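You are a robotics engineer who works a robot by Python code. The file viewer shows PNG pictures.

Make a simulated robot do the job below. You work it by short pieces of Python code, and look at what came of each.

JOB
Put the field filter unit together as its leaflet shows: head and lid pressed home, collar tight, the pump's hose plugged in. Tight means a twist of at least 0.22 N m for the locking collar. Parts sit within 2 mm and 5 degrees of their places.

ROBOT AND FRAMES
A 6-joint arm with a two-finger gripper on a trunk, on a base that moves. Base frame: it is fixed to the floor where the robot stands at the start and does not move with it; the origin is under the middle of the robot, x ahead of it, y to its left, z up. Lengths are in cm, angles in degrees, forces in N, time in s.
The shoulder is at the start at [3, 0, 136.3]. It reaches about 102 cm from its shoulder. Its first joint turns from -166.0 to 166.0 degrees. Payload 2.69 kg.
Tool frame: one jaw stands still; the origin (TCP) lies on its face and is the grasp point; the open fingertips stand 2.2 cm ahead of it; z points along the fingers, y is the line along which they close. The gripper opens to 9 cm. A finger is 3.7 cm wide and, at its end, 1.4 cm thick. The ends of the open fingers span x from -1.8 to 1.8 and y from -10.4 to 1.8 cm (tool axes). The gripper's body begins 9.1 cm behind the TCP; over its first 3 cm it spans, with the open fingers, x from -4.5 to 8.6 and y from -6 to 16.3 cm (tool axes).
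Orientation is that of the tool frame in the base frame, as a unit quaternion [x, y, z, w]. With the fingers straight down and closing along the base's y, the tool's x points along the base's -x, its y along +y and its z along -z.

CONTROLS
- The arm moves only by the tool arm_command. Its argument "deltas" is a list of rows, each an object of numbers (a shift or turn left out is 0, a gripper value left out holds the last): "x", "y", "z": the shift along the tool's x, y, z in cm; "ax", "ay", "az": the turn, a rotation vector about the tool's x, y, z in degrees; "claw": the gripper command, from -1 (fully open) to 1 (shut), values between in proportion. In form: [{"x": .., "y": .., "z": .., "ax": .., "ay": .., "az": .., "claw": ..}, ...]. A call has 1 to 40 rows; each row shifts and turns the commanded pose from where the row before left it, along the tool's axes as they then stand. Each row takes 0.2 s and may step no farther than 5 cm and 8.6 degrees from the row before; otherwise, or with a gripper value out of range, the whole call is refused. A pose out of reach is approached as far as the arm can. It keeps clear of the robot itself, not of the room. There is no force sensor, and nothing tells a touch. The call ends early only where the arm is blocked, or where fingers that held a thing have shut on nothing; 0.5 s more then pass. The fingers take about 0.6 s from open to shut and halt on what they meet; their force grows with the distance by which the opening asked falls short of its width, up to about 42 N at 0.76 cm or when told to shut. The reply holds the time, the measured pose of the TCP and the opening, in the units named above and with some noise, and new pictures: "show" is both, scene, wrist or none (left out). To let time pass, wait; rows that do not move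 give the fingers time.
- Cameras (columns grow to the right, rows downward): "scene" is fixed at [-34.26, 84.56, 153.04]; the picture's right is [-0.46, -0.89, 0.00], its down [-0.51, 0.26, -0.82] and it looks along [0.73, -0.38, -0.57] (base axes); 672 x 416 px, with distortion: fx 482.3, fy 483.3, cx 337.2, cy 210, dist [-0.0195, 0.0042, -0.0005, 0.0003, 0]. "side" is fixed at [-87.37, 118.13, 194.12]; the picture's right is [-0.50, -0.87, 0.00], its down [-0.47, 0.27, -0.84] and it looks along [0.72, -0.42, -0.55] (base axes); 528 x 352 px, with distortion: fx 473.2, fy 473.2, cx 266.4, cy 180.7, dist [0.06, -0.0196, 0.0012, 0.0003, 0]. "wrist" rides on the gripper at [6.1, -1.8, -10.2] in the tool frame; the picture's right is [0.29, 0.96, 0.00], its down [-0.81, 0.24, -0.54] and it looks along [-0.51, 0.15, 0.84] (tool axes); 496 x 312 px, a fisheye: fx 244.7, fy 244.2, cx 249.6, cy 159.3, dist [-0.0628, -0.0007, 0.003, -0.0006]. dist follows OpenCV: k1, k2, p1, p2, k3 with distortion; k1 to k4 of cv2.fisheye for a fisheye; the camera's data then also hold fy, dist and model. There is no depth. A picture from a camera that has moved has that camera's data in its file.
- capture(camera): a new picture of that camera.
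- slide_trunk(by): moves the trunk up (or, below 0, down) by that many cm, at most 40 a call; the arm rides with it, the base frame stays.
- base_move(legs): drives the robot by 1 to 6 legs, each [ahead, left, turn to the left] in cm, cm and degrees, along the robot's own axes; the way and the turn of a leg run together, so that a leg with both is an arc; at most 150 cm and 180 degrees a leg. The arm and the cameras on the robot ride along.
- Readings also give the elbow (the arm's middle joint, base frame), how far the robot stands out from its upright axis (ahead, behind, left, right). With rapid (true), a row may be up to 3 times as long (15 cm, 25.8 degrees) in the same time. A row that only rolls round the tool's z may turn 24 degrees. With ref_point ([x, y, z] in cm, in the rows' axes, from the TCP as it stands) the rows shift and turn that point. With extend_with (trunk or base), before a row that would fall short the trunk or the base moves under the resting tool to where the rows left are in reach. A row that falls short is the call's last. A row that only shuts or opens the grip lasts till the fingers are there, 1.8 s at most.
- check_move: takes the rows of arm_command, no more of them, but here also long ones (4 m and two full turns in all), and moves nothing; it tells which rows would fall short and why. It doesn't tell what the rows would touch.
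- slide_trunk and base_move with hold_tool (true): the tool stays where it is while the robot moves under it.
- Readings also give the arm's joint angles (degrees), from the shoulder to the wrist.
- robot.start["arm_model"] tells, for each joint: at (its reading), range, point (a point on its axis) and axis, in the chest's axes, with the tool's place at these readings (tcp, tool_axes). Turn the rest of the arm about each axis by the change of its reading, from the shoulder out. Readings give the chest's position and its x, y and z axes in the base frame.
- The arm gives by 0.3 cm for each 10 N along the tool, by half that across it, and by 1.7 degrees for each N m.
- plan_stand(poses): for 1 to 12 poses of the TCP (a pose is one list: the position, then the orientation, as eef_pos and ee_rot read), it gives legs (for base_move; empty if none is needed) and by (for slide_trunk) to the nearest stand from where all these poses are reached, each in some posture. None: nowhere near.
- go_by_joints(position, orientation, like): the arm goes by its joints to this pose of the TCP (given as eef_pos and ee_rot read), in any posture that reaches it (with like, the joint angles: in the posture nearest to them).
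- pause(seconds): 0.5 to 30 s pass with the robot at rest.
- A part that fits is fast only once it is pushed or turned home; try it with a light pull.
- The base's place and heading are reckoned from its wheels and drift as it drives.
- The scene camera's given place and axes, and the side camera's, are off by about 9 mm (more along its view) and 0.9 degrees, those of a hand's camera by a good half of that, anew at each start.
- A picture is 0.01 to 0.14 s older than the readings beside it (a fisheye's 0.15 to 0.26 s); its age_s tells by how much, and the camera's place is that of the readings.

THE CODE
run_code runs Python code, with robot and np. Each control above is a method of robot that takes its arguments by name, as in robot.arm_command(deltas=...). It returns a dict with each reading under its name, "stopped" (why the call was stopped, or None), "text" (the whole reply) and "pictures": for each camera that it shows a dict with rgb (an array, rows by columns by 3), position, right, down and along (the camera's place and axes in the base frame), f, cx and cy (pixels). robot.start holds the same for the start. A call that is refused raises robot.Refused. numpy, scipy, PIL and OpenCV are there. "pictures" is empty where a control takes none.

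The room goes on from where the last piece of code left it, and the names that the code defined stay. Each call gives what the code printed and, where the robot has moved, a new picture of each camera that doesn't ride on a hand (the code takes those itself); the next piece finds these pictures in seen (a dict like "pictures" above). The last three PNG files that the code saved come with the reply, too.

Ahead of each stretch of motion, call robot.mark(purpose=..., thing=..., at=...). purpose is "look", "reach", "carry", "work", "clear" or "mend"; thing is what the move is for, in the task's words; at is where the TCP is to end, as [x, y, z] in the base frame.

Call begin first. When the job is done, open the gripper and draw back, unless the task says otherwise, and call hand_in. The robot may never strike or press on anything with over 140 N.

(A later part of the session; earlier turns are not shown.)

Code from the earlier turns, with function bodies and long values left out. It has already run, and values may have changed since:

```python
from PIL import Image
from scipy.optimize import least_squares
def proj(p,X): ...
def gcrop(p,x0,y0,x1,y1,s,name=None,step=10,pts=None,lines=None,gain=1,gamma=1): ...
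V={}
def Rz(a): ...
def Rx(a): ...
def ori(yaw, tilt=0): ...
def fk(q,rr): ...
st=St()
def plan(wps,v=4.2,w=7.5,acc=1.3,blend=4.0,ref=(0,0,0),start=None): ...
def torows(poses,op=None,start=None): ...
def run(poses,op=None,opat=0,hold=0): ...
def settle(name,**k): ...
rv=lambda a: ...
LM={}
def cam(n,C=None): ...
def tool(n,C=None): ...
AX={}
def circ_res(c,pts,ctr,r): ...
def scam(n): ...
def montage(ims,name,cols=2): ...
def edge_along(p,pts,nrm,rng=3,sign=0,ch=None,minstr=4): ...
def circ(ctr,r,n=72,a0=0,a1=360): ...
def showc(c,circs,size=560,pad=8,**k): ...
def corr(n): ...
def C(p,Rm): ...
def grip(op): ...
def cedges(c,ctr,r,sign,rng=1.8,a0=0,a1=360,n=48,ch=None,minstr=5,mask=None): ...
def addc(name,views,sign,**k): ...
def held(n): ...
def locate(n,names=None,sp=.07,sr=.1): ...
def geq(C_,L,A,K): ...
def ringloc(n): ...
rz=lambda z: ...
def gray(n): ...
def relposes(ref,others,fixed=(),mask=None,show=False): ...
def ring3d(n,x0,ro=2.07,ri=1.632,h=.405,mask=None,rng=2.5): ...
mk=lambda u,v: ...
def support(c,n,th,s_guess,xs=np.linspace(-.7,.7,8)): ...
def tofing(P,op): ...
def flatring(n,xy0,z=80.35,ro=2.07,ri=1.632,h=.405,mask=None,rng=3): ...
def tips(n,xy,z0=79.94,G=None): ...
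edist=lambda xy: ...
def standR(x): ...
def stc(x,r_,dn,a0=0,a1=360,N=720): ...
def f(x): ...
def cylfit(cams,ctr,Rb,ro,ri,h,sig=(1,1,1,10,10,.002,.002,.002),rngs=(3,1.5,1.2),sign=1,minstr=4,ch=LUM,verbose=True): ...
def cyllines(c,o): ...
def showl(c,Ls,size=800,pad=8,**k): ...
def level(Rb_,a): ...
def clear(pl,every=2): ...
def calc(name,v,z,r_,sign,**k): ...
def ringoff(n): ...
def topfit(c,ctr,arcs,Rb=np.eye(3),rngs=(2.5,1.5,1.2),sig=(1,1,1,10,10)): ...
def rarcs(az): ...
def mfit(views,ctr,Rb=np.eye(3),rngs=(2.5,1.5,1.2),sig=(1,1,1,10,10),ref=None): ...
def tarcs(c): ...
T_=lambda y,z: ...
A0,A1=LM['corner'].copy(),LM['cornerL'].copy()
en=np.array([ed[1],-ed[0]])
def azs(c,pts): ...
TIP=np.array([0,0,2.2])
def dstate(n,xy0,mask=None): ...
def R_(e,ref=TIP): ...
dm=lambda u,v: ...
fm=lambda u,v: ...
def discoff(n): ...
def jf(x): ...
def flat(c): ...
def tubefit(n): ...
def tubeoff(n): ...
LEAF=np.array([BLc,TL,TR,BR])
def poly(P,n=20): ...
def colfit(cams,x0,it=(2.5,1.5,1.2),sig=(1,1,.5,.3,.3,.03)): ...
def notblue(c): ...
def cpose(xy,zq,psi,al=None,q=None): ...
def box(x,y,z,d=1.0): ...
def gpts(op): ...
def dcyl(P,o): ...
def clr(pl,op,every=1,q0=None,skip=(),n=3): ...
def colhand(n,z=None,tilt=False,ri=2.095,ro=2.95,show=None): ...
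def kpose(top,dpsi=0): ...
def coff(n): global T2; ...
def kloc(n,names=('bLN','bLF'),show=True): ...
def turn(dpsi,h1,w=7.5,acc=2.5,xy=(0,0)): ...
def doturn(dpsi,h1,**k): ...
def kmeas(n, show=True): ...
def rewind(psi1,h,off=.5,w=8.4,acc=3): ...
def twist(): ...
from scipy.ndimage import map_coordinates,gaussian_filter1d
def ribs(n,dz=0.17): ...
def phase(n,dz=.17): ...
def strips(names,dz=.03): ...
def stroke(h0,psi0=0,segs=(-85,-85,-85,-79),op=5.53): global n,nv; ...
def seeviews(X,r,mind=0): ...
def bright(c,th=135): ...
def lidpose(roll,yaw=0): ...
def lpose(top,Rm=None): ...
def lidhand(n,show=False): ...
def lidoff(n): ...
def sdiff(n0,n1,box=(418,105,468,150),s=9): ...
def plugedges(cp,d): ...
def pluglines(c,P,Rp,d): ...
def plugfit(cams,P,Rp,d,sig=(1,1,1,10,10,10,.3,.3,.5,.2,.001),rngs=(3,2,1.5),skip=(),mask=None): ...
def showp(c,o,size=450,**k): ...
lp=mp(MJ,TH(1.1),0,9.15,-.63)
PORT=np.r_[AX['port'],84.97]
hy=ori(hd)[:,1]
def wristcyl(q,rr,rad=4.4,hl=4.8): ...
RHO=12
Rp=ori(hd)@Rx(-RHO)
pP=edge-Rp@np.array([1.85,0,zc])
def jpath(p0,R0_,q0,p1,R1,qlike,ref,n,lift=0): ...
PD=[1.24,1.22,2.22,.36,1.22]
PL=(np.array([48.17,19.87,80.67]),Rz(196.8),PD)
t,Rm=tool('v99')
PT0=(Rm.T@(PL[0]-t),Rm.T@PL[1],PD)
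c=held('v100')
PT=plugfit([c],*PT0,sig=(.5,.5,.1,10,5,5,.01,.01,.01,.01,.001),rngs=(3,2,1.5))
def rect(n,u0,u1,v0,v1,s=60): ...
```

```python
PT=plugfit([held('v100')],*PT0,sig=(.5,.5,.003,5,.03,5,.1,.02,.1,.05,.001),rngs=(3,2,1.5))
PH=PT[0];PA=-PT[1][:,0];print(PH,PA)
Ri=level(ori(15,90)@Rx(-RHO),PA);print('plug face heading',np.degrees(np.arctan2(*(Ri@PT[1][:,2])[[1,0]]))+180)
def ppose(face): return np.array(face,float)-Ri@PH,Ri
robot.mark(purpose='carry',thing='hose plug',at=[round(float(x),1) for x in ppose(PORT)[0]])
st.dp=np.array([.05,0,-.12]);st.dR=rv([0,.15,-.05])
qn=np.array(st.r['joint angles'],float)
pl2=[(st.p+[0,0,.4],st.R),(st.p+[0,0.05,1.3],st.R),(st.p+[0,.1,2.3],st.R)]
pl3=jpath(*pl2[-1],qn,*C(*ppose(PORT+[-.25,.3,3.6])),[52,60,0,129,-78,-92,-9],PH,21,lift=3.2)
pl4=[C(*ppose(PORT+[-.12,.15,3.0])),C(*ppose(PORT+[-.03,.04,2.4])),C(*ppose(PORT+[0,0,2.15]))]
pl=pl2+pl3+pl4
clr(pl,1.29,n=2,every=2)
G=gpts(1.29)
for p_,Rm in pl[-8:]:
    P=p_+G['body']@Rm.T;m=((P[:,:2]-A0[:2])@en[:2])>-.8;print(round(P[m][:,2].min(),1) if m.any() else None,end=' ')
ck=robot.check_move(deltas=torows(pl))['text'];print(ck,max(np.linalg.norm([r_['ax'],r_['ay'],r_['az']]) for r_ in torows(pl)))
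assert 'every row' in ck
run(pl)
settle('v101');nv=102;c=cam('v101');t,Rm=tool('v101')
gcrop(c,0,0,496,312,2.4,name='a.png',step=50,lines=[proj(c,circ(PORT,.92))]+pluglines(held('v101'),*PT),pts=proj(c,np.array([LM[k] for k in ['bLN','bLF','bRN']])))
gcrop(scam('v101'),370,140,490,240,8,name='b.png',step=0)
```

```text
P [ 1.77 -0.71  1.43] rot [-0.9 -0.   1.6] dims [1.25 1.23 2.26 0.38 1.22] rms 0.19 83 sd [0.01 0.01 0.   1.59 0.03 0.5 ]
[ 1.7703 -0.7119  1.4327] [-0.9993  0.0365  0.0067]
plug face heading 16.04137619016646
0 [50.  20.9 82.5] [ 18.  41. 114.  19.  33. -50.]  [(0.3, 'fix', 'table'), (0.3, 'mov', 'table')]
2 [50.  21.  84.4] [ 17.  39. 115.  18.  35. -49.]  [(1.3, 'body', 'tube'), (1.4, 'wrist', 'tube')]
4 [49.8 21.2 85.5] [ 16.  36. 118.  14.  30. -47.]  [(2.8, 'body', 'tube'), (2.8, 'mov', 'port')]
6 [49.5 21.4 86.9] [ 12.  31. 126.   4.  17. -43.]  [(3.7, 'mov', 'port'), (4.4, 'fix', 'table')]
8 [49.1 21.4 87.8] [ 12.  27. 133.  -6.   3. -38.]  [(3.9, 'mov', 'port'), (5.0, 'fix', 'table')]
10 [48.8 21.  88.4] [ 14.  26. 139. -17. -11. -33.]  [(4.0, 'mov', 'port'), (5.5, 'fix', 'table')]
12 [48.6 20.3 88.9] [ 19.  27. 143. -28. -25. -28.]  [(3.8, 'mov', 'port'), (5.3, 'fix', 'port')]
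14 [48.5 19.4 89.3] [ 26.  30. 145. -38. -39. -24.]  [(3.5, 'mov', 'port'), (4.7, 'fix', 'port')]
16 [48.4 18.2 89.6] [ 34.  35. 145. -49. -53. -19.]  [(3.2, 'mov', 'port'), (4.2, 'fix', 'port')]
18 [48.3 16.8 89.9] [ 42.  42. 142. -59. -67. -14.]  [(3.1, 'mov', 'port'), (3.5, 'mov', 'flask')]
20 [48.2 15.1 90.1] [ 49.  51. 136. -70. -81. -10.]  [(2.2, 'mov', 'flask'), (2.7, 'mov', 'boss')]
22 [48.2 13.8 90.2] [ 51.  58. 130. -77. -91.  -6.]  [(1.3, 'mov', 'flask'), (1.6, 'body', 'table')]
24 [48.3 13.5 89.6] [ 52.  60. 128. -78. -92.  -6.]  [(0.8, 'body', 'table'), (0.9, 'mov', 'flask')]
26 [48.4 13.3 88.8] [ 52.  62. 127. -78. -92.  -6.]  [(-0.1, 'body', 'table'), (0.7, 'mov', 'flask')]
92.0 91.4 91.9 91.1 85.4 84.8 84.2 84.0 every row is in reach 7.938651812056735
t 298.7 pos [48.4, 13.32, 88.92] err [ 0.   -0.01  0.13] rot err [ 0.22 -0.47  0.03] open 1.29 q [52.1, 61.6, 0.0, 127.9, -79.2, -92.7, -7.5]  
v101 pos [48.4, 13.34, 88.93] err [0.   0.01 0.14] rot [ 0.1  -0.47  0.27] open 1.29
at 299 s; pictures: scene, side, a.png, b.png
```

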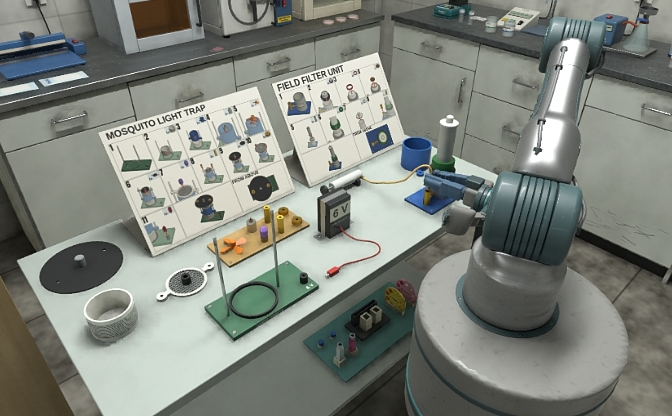

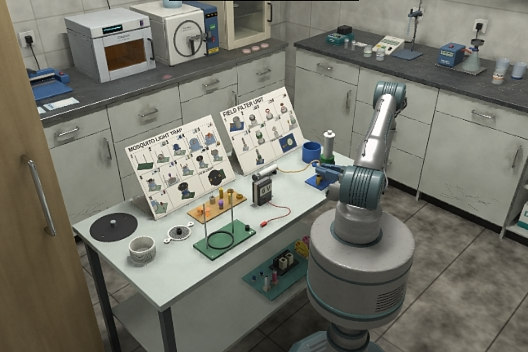

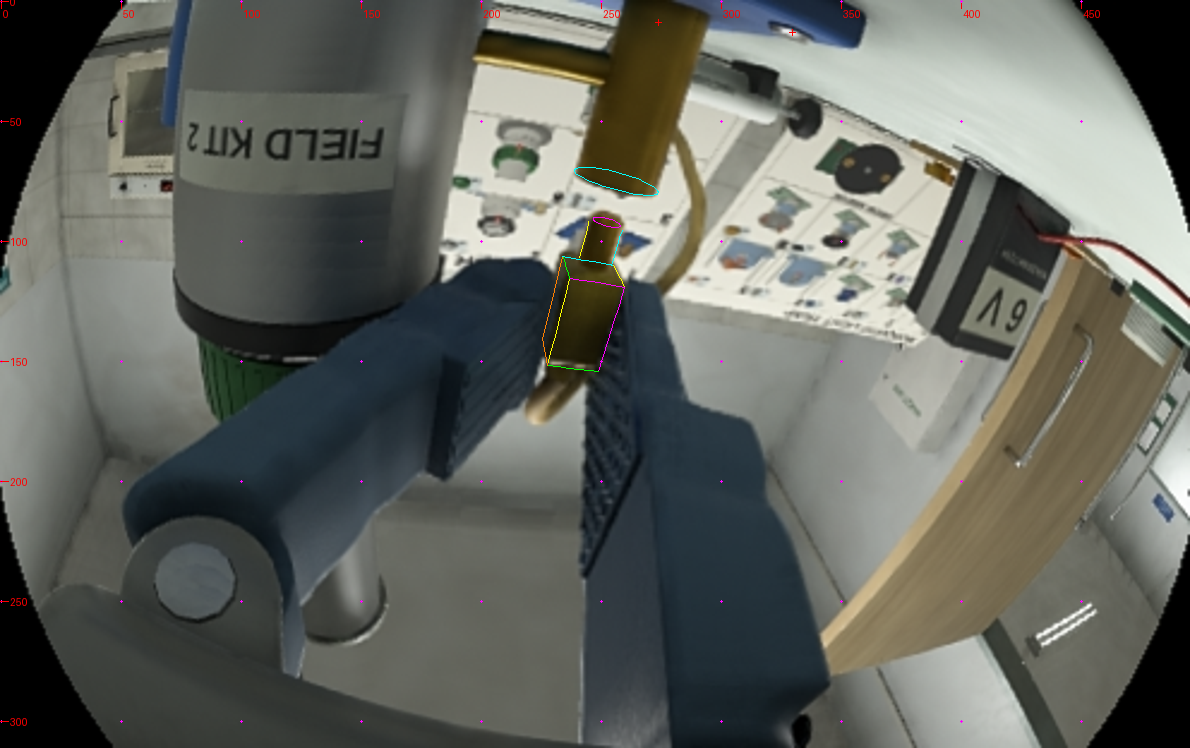

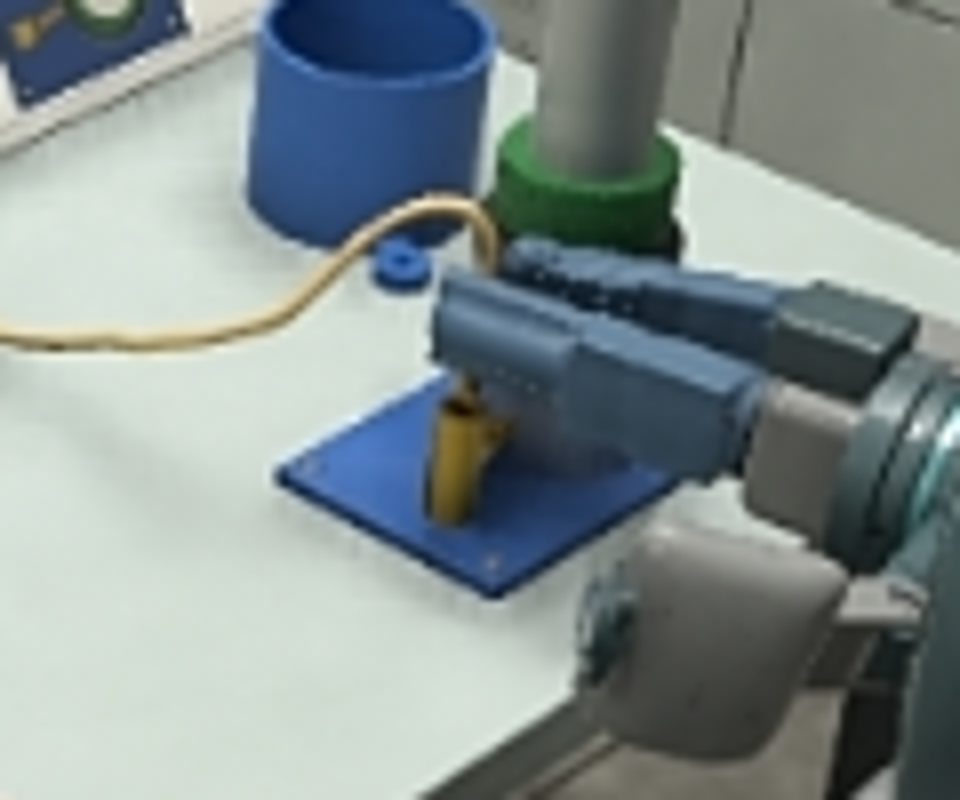

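```python
def axisline(c,A,B,r,rng=2.5,ch=(0,0,1),sign=1,minstr=4,n=12):
    """lateral offset (cm) and radius of a cylinder's silhouette along A..B"""
    out=[]
    for s_ in np.linspace(0,1,n):
        X=A+(B-A)*s_;v=X-c['position'];l=np.cross(v,[0,0,1.]);l/=np.linalg.norm(l);o_=[]
        for sg in (1,-1):
            q=proj(c,X+sg*r*l);N=proj(c,X+sg*(r+.1)*l)-q;k=np.linalg.norm(N)/.1;N/=np.linalg.norm(N);e,ok=edge_along(c,q,N,rng,sign,ch,minstr)
            o_.append(r+((e-q)@N[0])[0]/k if ok[0] else np.nan)
        out.append(((o_[0]-o_[1])/2,(o_[0]+o_[1])/2))
    return np.array(out),l
def poff(n,pin=True):
    t,Rm=tool(n);c=cam(n);s=scam(n);Fc=t+Rm@PH;tip=Fc-Rm@PA*1.22
    print('model: tip-port',np.round(tip-PORT,2),'axis',np.round(np.degrees(Rm@PA)[:2],1))
    a,l=axisline(c,PORT-[0,0,1.6],PORT-[0,0,.2],.91,n=8);print('wrist port',np.round(a.T,2),'right dir',np.round(l,2))
    if pin:a,l=axisline(c,tip+[0,0,.15],Fc-[0,0,.45],.36,n=6);print('wrist pin',np.round(a.T,2))
    a,l=axisline(s,PORT-[0,0,3],PORT-[0,0,.1],.91,n=6,rng=1.5);print('scene port',np.round(a.T,2),'right dir',np.round(l,2))
    if pin:a,l=axisline(s,tip+[0,0,.1],tip+[0,0,.7],.36,n=4,rng=1.5,ch=(1,0,-.5),sign=-1);print('scene pin',np.round(a.T,2))
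    Ls=lambda c:[proj(c,circ(PORT,.91)),proj(c,np.linspace(PORT-[0,0,4],PORT+[0,0,2.5],9)),proj(c,circ(tip,.36))]
    montage([showl(c,Ls(c),size=800,step=0,gain=1.3),showl(s,Ls(s),size=800,step=0,gain=1.5,pad=4),showl(s,[L+0 for L in Ls(s)[:1]]+[Ls(s)[1][[0,0]],Ls(s)[1][[-1,-1]]],size=800,step=0,gain=1.5,pad=4)],'a.png',3)
    corr(n)
plugfit([held('v101')],*PT,sig=(.5,.5,.003,5,.03,5,.001,.002,.001,.005,.001),rngs=(2,1.5))
poff('v101')
```

```text
P [ 1.76 -0.75  1.43] rot [ 5.7 -0.  -1.3] dims [1.25 1.23 2.26 0.4  1.22] rms 0.33 82 sd [0.01 0.01 0.   1.26 0.03 0.44]
model: tip-port [0.04 0.08 1.  ] axis [-0.3 -0.1]
wrist port [[-0.01 -0.07  0.01  0.01 -0.01 -0.    0.   -0.  ]
 [ 0.88  0.95  0.87  0.88  0.88  0.89  0.88  0.88]] right dir [ 0.53 -0.85  0.  ]
wrist pin [[0.02 0.02 0.03 0.03 0.04 0.03]
 [0.34 0.34 0.35 0.34 0.35 0.36]]
scene port [[ 0.15 -0.2  -0.12   nan   nan -0.03]
 [ 1.09  0.76  0.72   nan   nan  0.67]] right dir [-0.64 -0.76  0.  ]
scene pin [[-0.07 -0.03   nan   nan]
 [ 0.27  0.23   nan   nan]]
cmd-true [ 0.02 -0.07 -0.18] [-0.08  0.45 -0.32]
at 299 s; pictures: a.png
```

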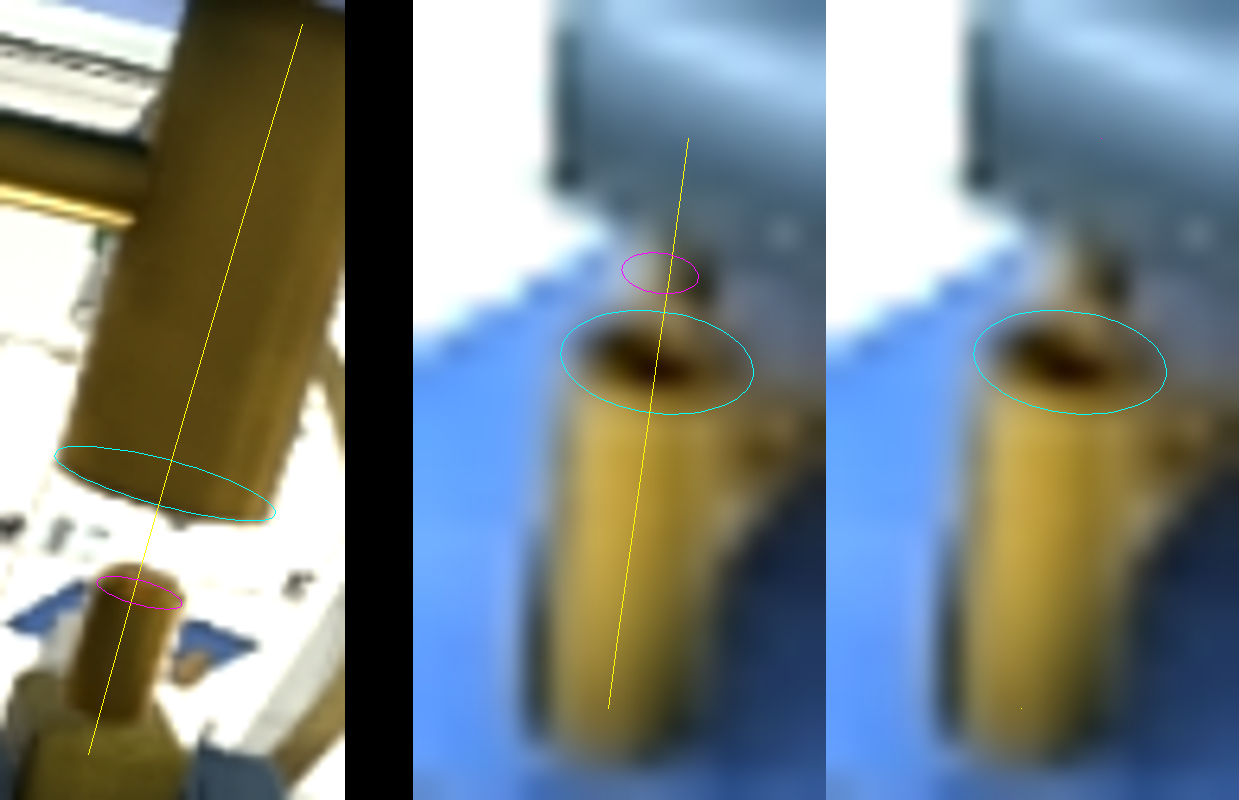

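```python
run(plan([(st.p+[0.01,0.0,-1.3],st.R)],v=.45,acc=.25))
settle('v102');nv=103
plugfit([held('v102')],*PT,sig=(.5,.5,.003,5,.03,5,.001,.002,.001,.005,.001),rngs=(2,1.5))
poff('v102',False)
montage([gcrop(held(n),205,50,295,170,7,step=20,gain=1.5) for n in ['v101','v102']],'b.png')
```

```text
t 300.5 pos [48.47, 13.28, 87.49] err [ 0.06 -0.05  0.  ] rot err [ 0.13 -0.75  0.36] open 1.29 q [52.1, 63.8, 0.0, 126.4, -79.3, -93.1, -8.3]  
v102 pos [48.47, 13.29, 87.49] err [ 0.06 -0.04  0.  ] rot [ 0.14 -0.74  0.28] open 1.29
P [ 1.74 -0.76  1.43] rot [ 8.7 -0.  -1.3] dims [1.25 1.23 2.26 0.38 1.22] rms 0.23 67 sd [0.02 0.01 0.   0.87 0.03 0.53]
model: tip-port [ 0.15  0.01 -0.4 ] axis [-0.6 -0.1]
wrist port [[0.03 0.03 0.02 0.02 0.03 0.02 0.03 0.04]
 [0.88 0.89 0.88 0.87 0.88 0.88 0.88 0.87]] right dir [ 0.54 -0.84  0.  ]
scene port [[ 0.16  0.15 -0.13   nan   nan   nan]
 [ 1.11  1.11  0.71   nan   nan   nan]] right dir [-0.64 -0.76  0.  ]
cmd-true [-0.06  0.01 -0.08] [-0.14  0.74 -0.32]
at 301 s; pictures: scene, side, a.png, b.png
```

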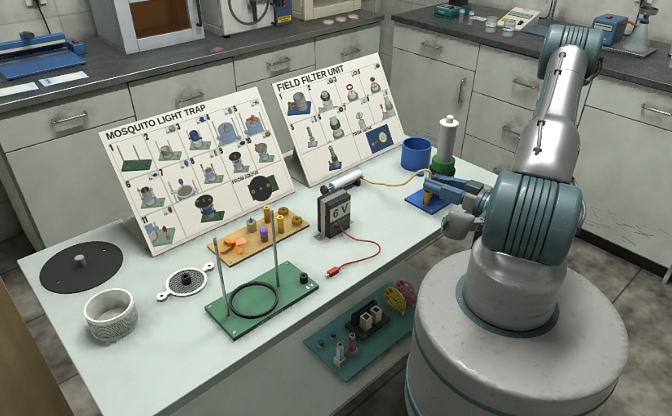

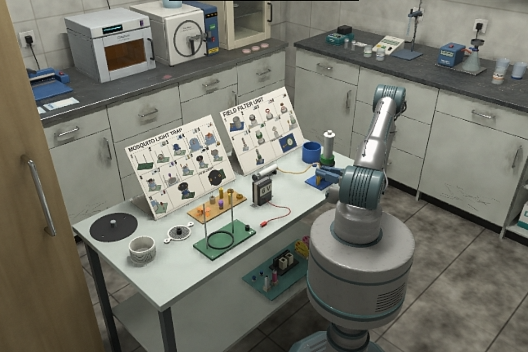

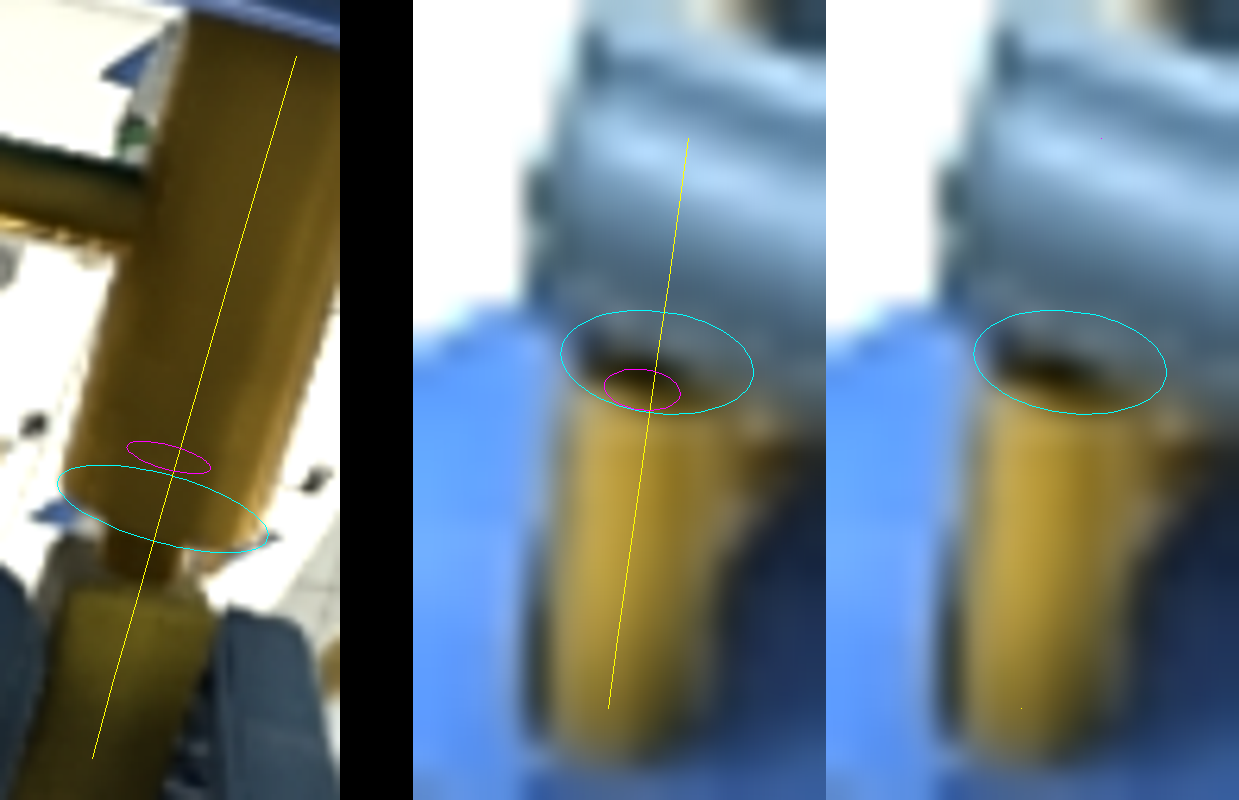

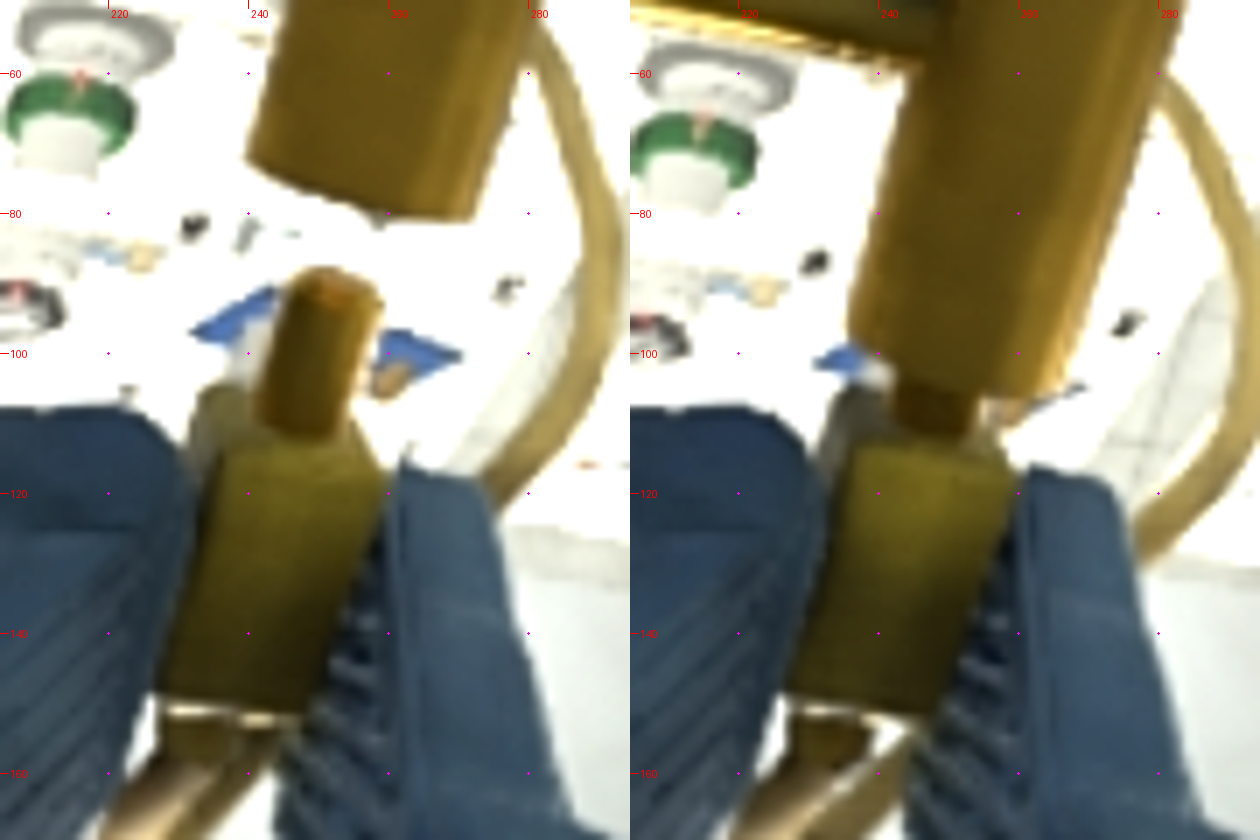

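```python
robot.mark(purpose='work',thing='hose plug',at=[round(float(x),1) for x in ppose(PORT)[0]])
run(plan([(st.p+[0.02,0.0,-1.0],st.R)],v=.3,acc=.25))
settle('v103');nv=104
poff('v103',False)
montage([gcrop(held(n),205,50,295,170,7,step=20,gain=1.5) for n in ['v102','v103']],'a.png')
```

```text
t 302.2 pos [48.42, 13.38, 87.09] err [-0.01  0.05  0.6 ] rot err [ 0.1  -1.    0.26] open 1.29 q [52.0, 64.9, 0.0, 125.7, -79.4, -93.2, -8.7]  
v103 pos [48.43, 13.38, 87.09] err [0.   0.05 0.6 ] rot [ 0.22 -0.86  0.42] open 1.29
model: tip-port [ 0.13  0.06 -0.84] axis [-0.8 -0.2]
wrist port [[-0.   -0.   -0.01 -0.01  0.   -0.    0.02  0.03]
 [ 0.89  0.88  0.87  0.88  0.88  0.86  0.85  0.85]] right dir [ 0.53 -0.85  0.  ]
scene port [[ 0.16  0.15 -0.11 -0.09 -0.04   nan]
 [ 1.11  1.11  0.73  0.79  0.83   nan]] right dir [-0.64 -0.76  0.  ]
cmd-true [-0.01 -0.04 -0.63] [-0.2   0.92 -0.48]
at 303 s; pictures: scene, side, a.png
```

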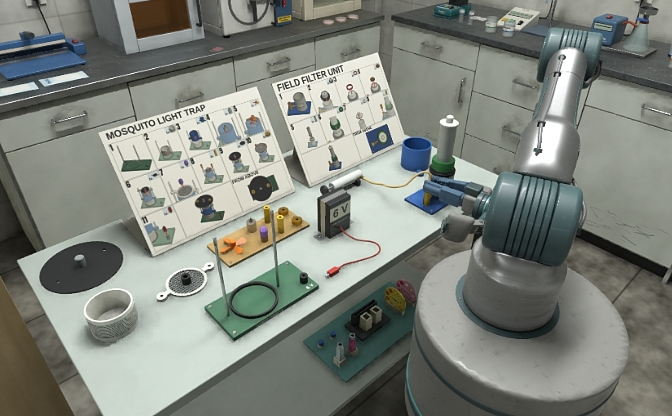

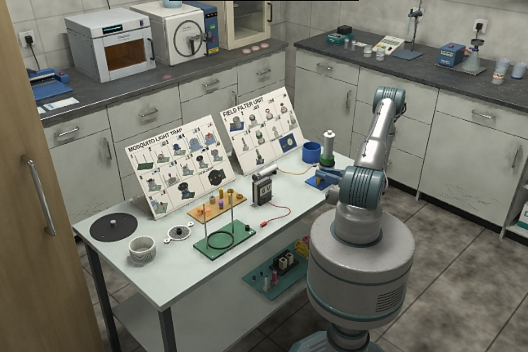

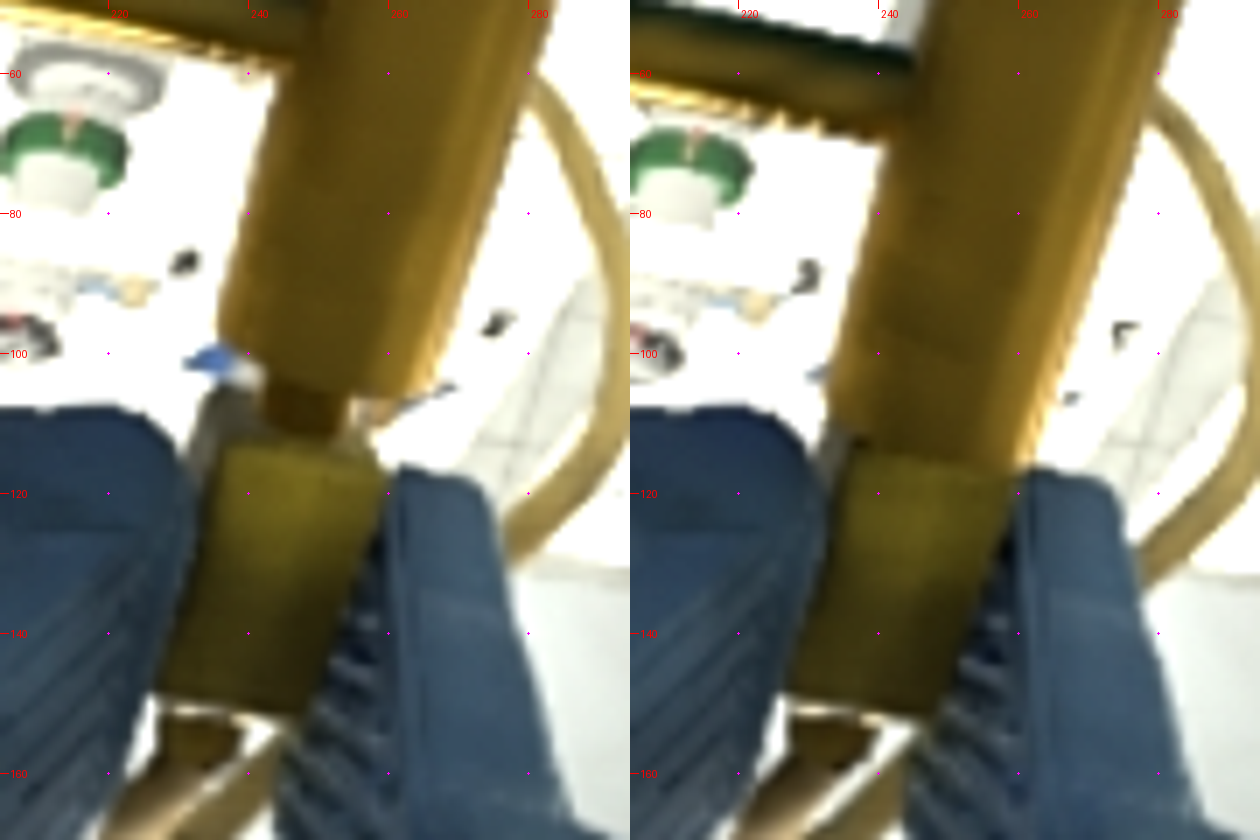

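```python
def rimfit(n,z0):
    c=cam(n);d=c['position'][:2]-PORT[:2];az=np.degrees(np.arctan2(d[1],d[0]));out=[]
    for a0,a1 in ((az-70,az-35),(az-25,az+25),(az+35,az+70)):
        e=cedges(c,np.r_[PORT[:2],z0],.9,1,3,a0,a1,8,(0,0,1),6)
        if len(e):
            s=least_squares(lambda z:circ_res(c,e,np.r_[PORT[:2],z[0]],.9),[z0]);out.append(round(s.x[0],2))
    return out
for n in ['v101','v102']:
    t,Rm=tool(n);print(n,'port top z',rimfit(n,85.0),'face z',(t+Rm@PH)[2])
ims=[]
for n in ['v101','v102','v103']:
    c=cam(n);ims.append(gcrop(c,226,90,272,128,10,step=10,gain=2,lines=[proj(c,circ(PORT,.9))]+pluglines(held(n),*PT)))
for n in ['v101','v102','v103']:
    ims.append(gcrop(cam(n),226,90,272,128,10,step=0,gain=2))
montage(ims,'a.png',3)
# pipe's lower edge as a height gauge
for n in ['v101','v102','v103']:
    c=held(n);t,Rm=tool(n);X=PORT+(np.r_[AX['flask'],0]-np.r_[PORT[:2],0])*.3
    zs=np.arange(81,85,.02);P=np.array([Rm.T@(np.r_[X[:2],z]-t) for z in zs]);q=proj(c,P);g=map_coordinates(c['f32'][...,2],[q[:,1],q[:,0]],order=1);dg=gaussian_filter1d(g,2,order=1);m=(zs>82.3)&(zs<83.6);k=np.where(m)[0][dg[m].argmax()];print(n,'pipe top z',round(zs[k],2),'tool x',P[k,0].round(2))
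```

```text
v101 port top z [np.float64(85.01), np.float64(85.04), np.float64(85.02)] face z 87.1889121962317
v102 port top z [np.float64(85.06), np.float64(84.96), np.float64(84.95)] face z 85.7942655615222
v101 pipe top z 82.88 tool x 6.0
v102 pipe top z 82.84 tool x 4.65
v103 pipe top z 83.12 tool x 3.93
at 303 s; pictures: a.png
```

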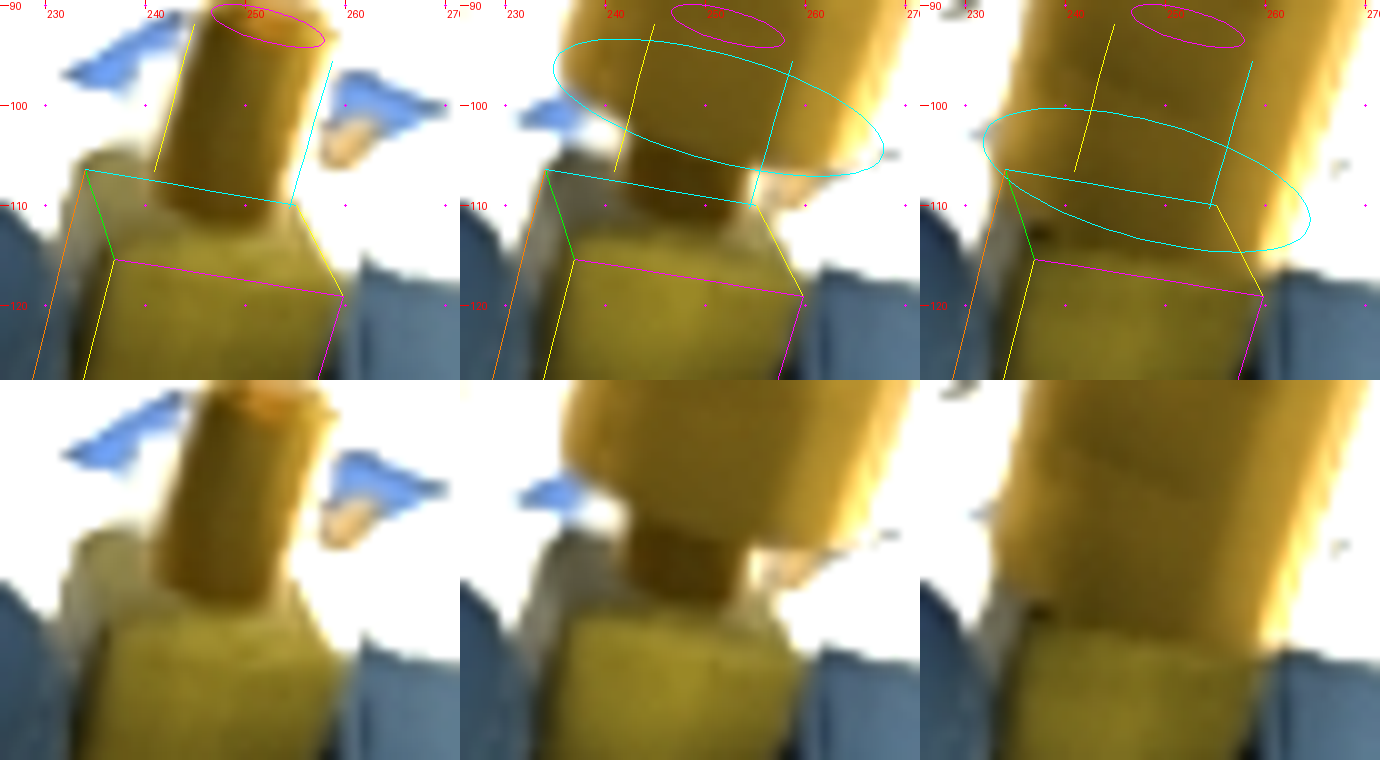

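```python
ims=[]
for n in ['v98','v99','v62','v46']:
    c=cam(n);ims.append(showc(c,[(PORT-[0,0,.8],.39),(PORT-[0,0,1.2],.39),(PORT-[0,0,1.6],.39),(PORT,.9)],size=350,step=0,gamma=.6,pad=1))
for n in ['v98','v99','v62','v46']:
    c=cam(n);ims.append(showc(c,[(PORT,.9)],size=350,step=0,gamma=.6,pad=1))
montage(ims,'a.png',4)
c=held('v100');F_=np.array([1.87,-.72,1.4]);ax=np.array([1,-.01,0])
gcrop(c,232,80,268,120,18,name='b.png',step=10,gain=2,lines=[proj(c,F_+ax*L_+circ([0,0,0],.36)[:,[2,0,1]]) for L_ in (0,1.0,1.2)])
montage([rect(n,8,18,0,12,50) for n in ['v64','v58','v71']]+[rect(n,31,41,10,22,50) for n in ['v2','v88','v58']],'c.png',3)
```

```text
at 303 s; pictures: a.png, b.png, c.png
```

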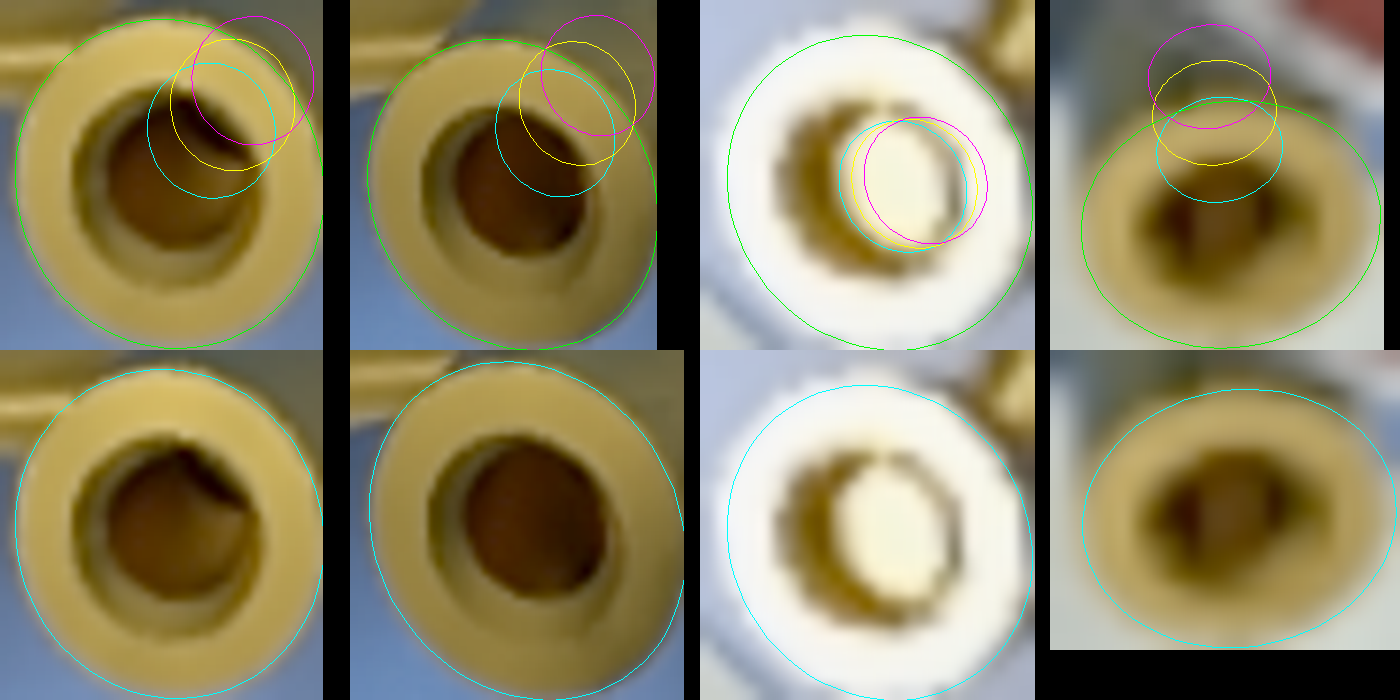

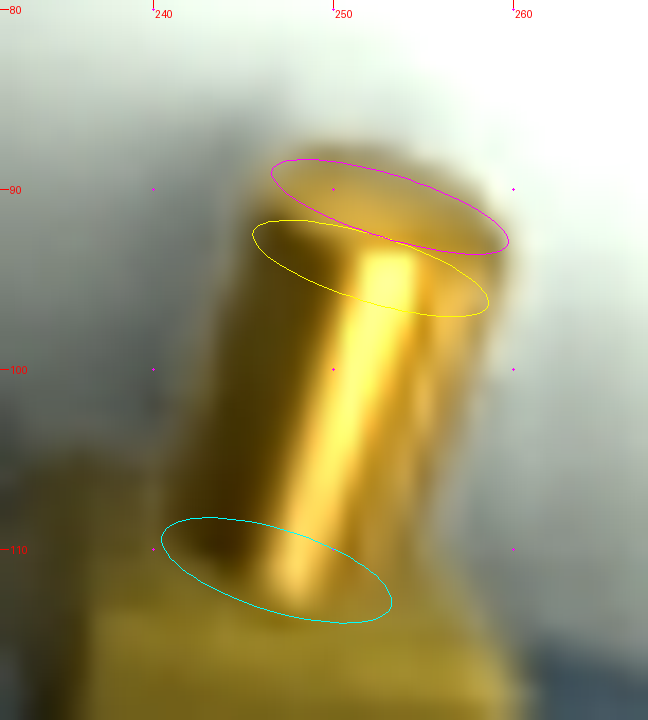

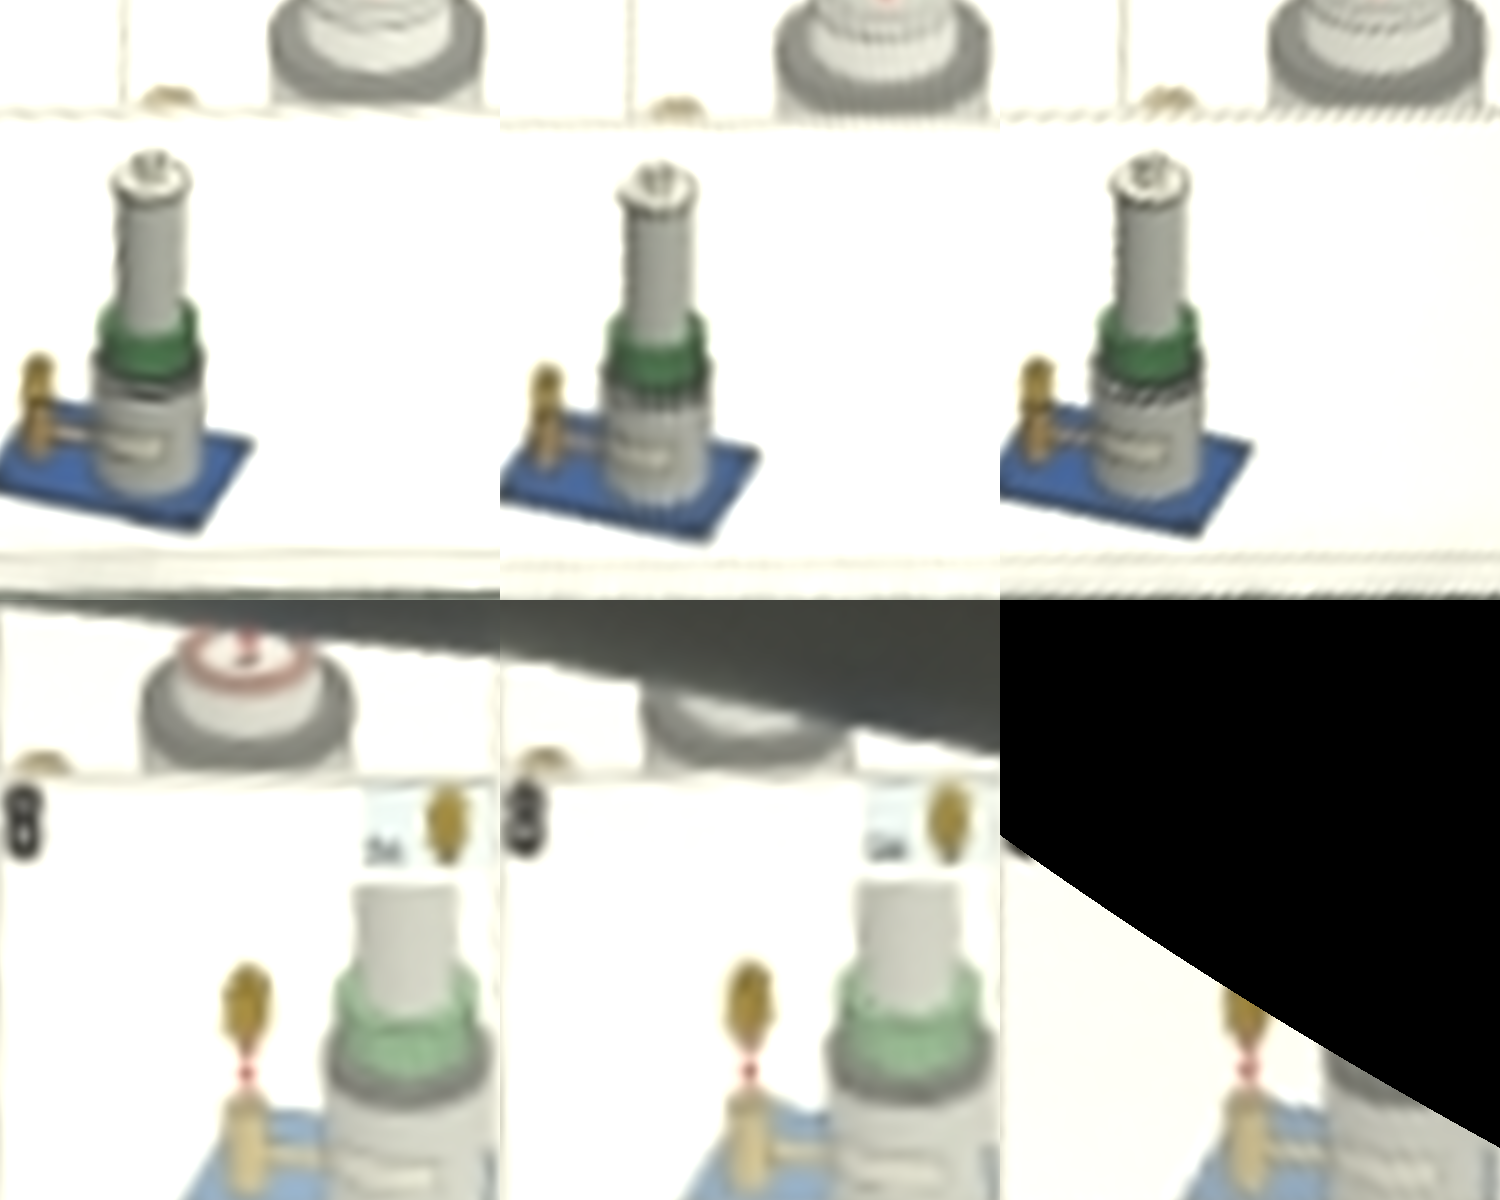

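```python
print(st.r['text'][:600])
for n in ['v101','v102','v103']:
    rr=V[n]['r'];print(n,np.round(fk(np.array(rr['joint angles']),rr)[0],2),rr['eef_pos'],rr['chest position'])
def unwrap(n,ctr,r,a0,a1,z0,z1,s=60):
    c=cam(n);A,Z=np.meshgrid(np.radians(np.arange(a0,a1,np.degrees(1/s/r))),np.arange(z1,z0,-1/s));P=np.c_[ctr[0]+r*np.cos(A).ravel(),ctr[1]+r*np.sin(A).ravel(),Z.ravel()];q=proj(c,P)
    return np.stack([map_coordinates(c['f32'][...,k],[q[:,1],q[:,0]],order=3) for k in range(3)],-1).reshape(*A.shape,3).astype(np.float32)
import cv2
def labelshift(n0,n1):
    a=unwrap(n0,AX['flask'],3.46,150,240,82.3,85.2)[...,1];b=unwrap(n1,AX['flask'],3.46,150,240,82.3,85.2)[...,1]
    m=cv2.matchTemplate(b,a[35:-35,35:-35],cv2.TM_CCOEFF_NORMED);_,v,_,l=cv2.minMaxLoc(m);print(n0,n1,'label appears shifted: round %.2f up %.2f'%((l[0]-35)/60,-(l[1]-35)/60),round(v,2))
labelshift('v101','v102');labelshift('v102','v103')
montage([gcrop(cam(n),60,0,380,170,2.2,step=0,gain=1.3) for n in ['v101','v102','v103']],'a.png',2)
montage([Image.fromarray(np.clip(unwrap(n,PORT,.9,140,280,82,86,120)*2,0,255).astype(np.uint8)) for n in ['v101','v102','v103']],'b.png',3)
```

```text
time_s: 302.7
eef_pos: [48.43, 13.38, 87.09]
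ee_rot: [-0.155, 0.682, 0.181, 0.691]
opening: 1.29
joint angles: [52.0, 64.9, 0.0, 125.6, -79.3, -93.1, -8.5]
elbow: [28.88, 0.51, 124.11]
trunk travel left (down, up): [-17.1, 36.9]
robot x, y, heading: [2.32, 30.36, 0.2]
stands out: [48.7, 27.0, 27.0, 38.4]
chest position: [2.18, 30.11, 110.42]
chest axes: [[1.0, 0.0073, -0.0012], [-0.0073, 1.0, 0.0015], [0.0012, -0.0014, 1.0]]
v101 [47.99 13.42 89.06] [48.4, 13.34, 88.93] [2.39, 30.01, 110.33]
v102 [48.04 13.37 87.7 ] [48.47, 13.29, 87.49] [2.37, 30.03, 110.33]
v103 [47.95 13.45 87.14] [48.43, 13.38, 87.09] [2.18, 30.11, 110.42]
v101 v102 label appears shifted: round 0.00 up -0.08 0.95
v102 v103 label appears shifted: round -0.03 up 0.12 0.98
at 303 s; pictures: a.png, b.png
```

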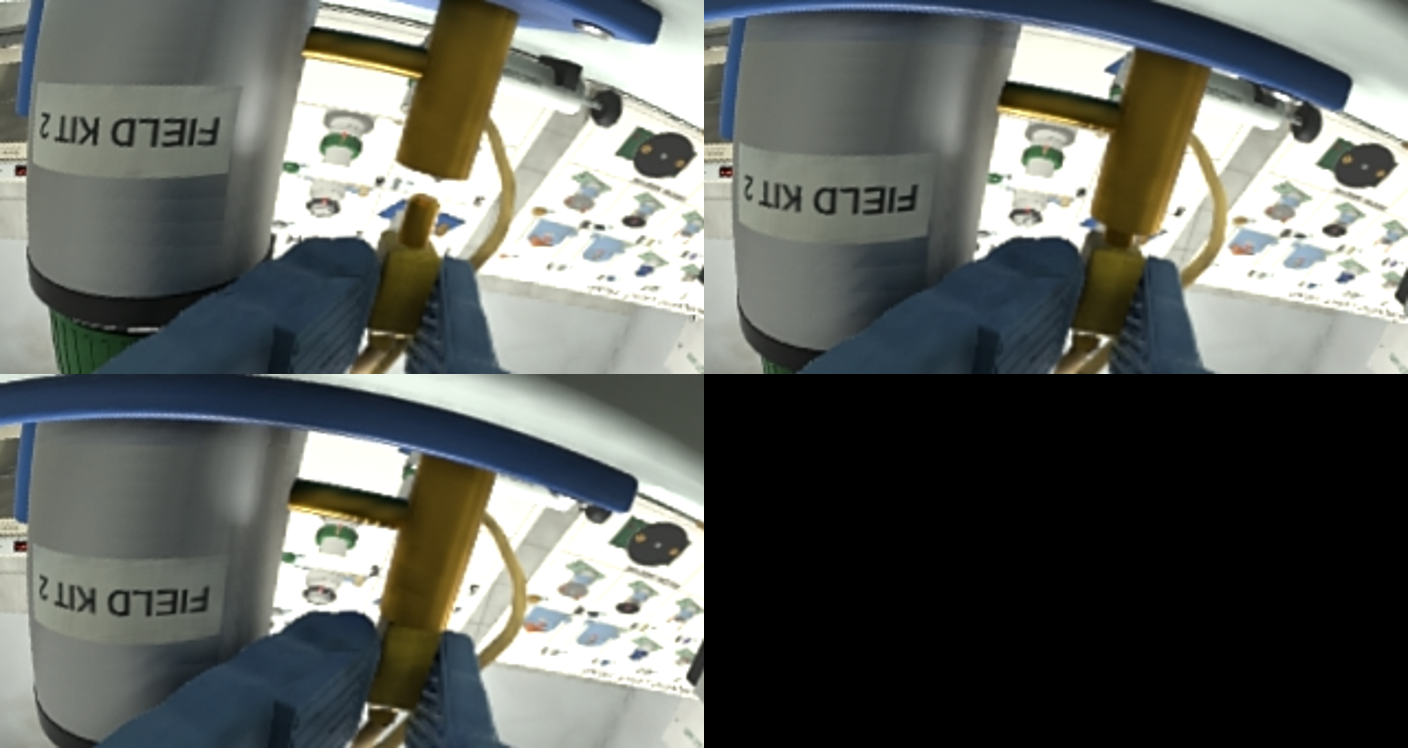

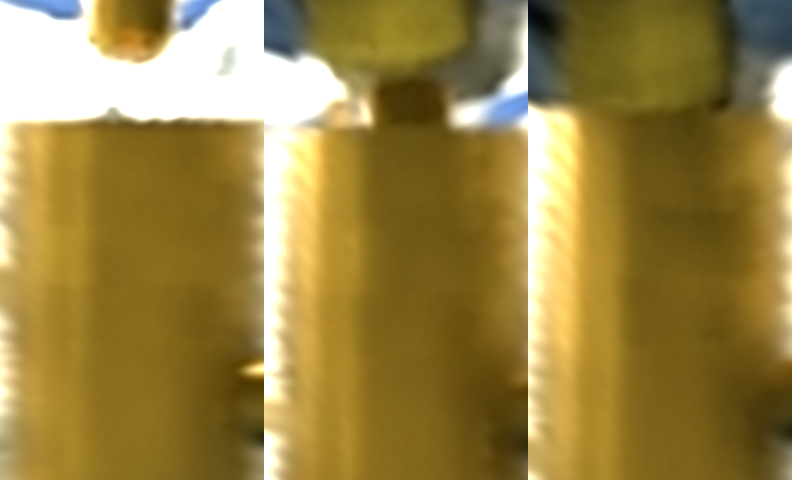

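```python
def unwrap2(n,nref,ctr,r,a0,a1,z0,z1,s=100):
    c=cam(nref);A,Z=np.meshgrid(np.radians(np.arange(a0,a1,np.degrees(1/s/r))),np.arange(z1,z0,-1/s));P=np.c_[ctr[0]+r*np.cos(A).ravel(),ctr[1]+r*np.sin(A).ravel(),Z.ravel()];q=proj(c,P)
    return map_coordinates(V[n]['f32'][...,1],[q[:,1],q[:,0]],order=3).reshape(A.shape).astype(np.float32)
def drop(n0,n1):
    out=[]
    for ctr,r_,a0,a1,z0,z1,s_,m_ in ((AX['flask'],3.46,150,240,82.3,85.2,100,50),(cam(n0)['position'],50,5,45,88,104,12,20)):
        a=unwrap2(n0,n0,ctr,r_,a0,a1,z0,z1,s_);b=unwrap2(n1,n0,ctr,r_,a0,a1,z0,z1,s_)
        if r_==50: a=a[:,:int(a.shape[1]*.45)];b=b[:,:a.shape[1]];a=a[-130:];b=b[-130:]
        m=cv2.matchTemplate(b,a[m_:-m_,m_:-m_],cv2.TM_CCOEFF_NORMED);_,v,_,l=cv2.minMaxLoc(m);out.append(-(l[1]-m_)/s_)
    print(n0,n1,'hand dropped by %.2f at the label, far %.2f'%tuple(out));return out[0]
run([(st.p+[0,0,-.15],st.R)])
settle('v104');nv=105;drop('v103','v104')
montage([gcrop(held(n),215,85,285,160,10,step=10,gain=1.8) for n in ['v103','v104']],'a.png')
```

```text
t 303.1 pos [48.41, 13.37, 87.08] err [-0.02  0.04  0.74] rot err [ 0.22 -1.14  0.53] open 1.29 q [52.0, 65.1, 0.0, 125.4, -79.5, -93.4, -8.5]  
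v104 pos [48.41, 13.37, 87.08] err [-0.02  0.04  0.74] rot [ 0.31 -1.12  0.57] open 1.29
v103 v104 hand dropped by 0.02 at the label, far -0.08
at 304 s; pictures: scene, side, a.png
```

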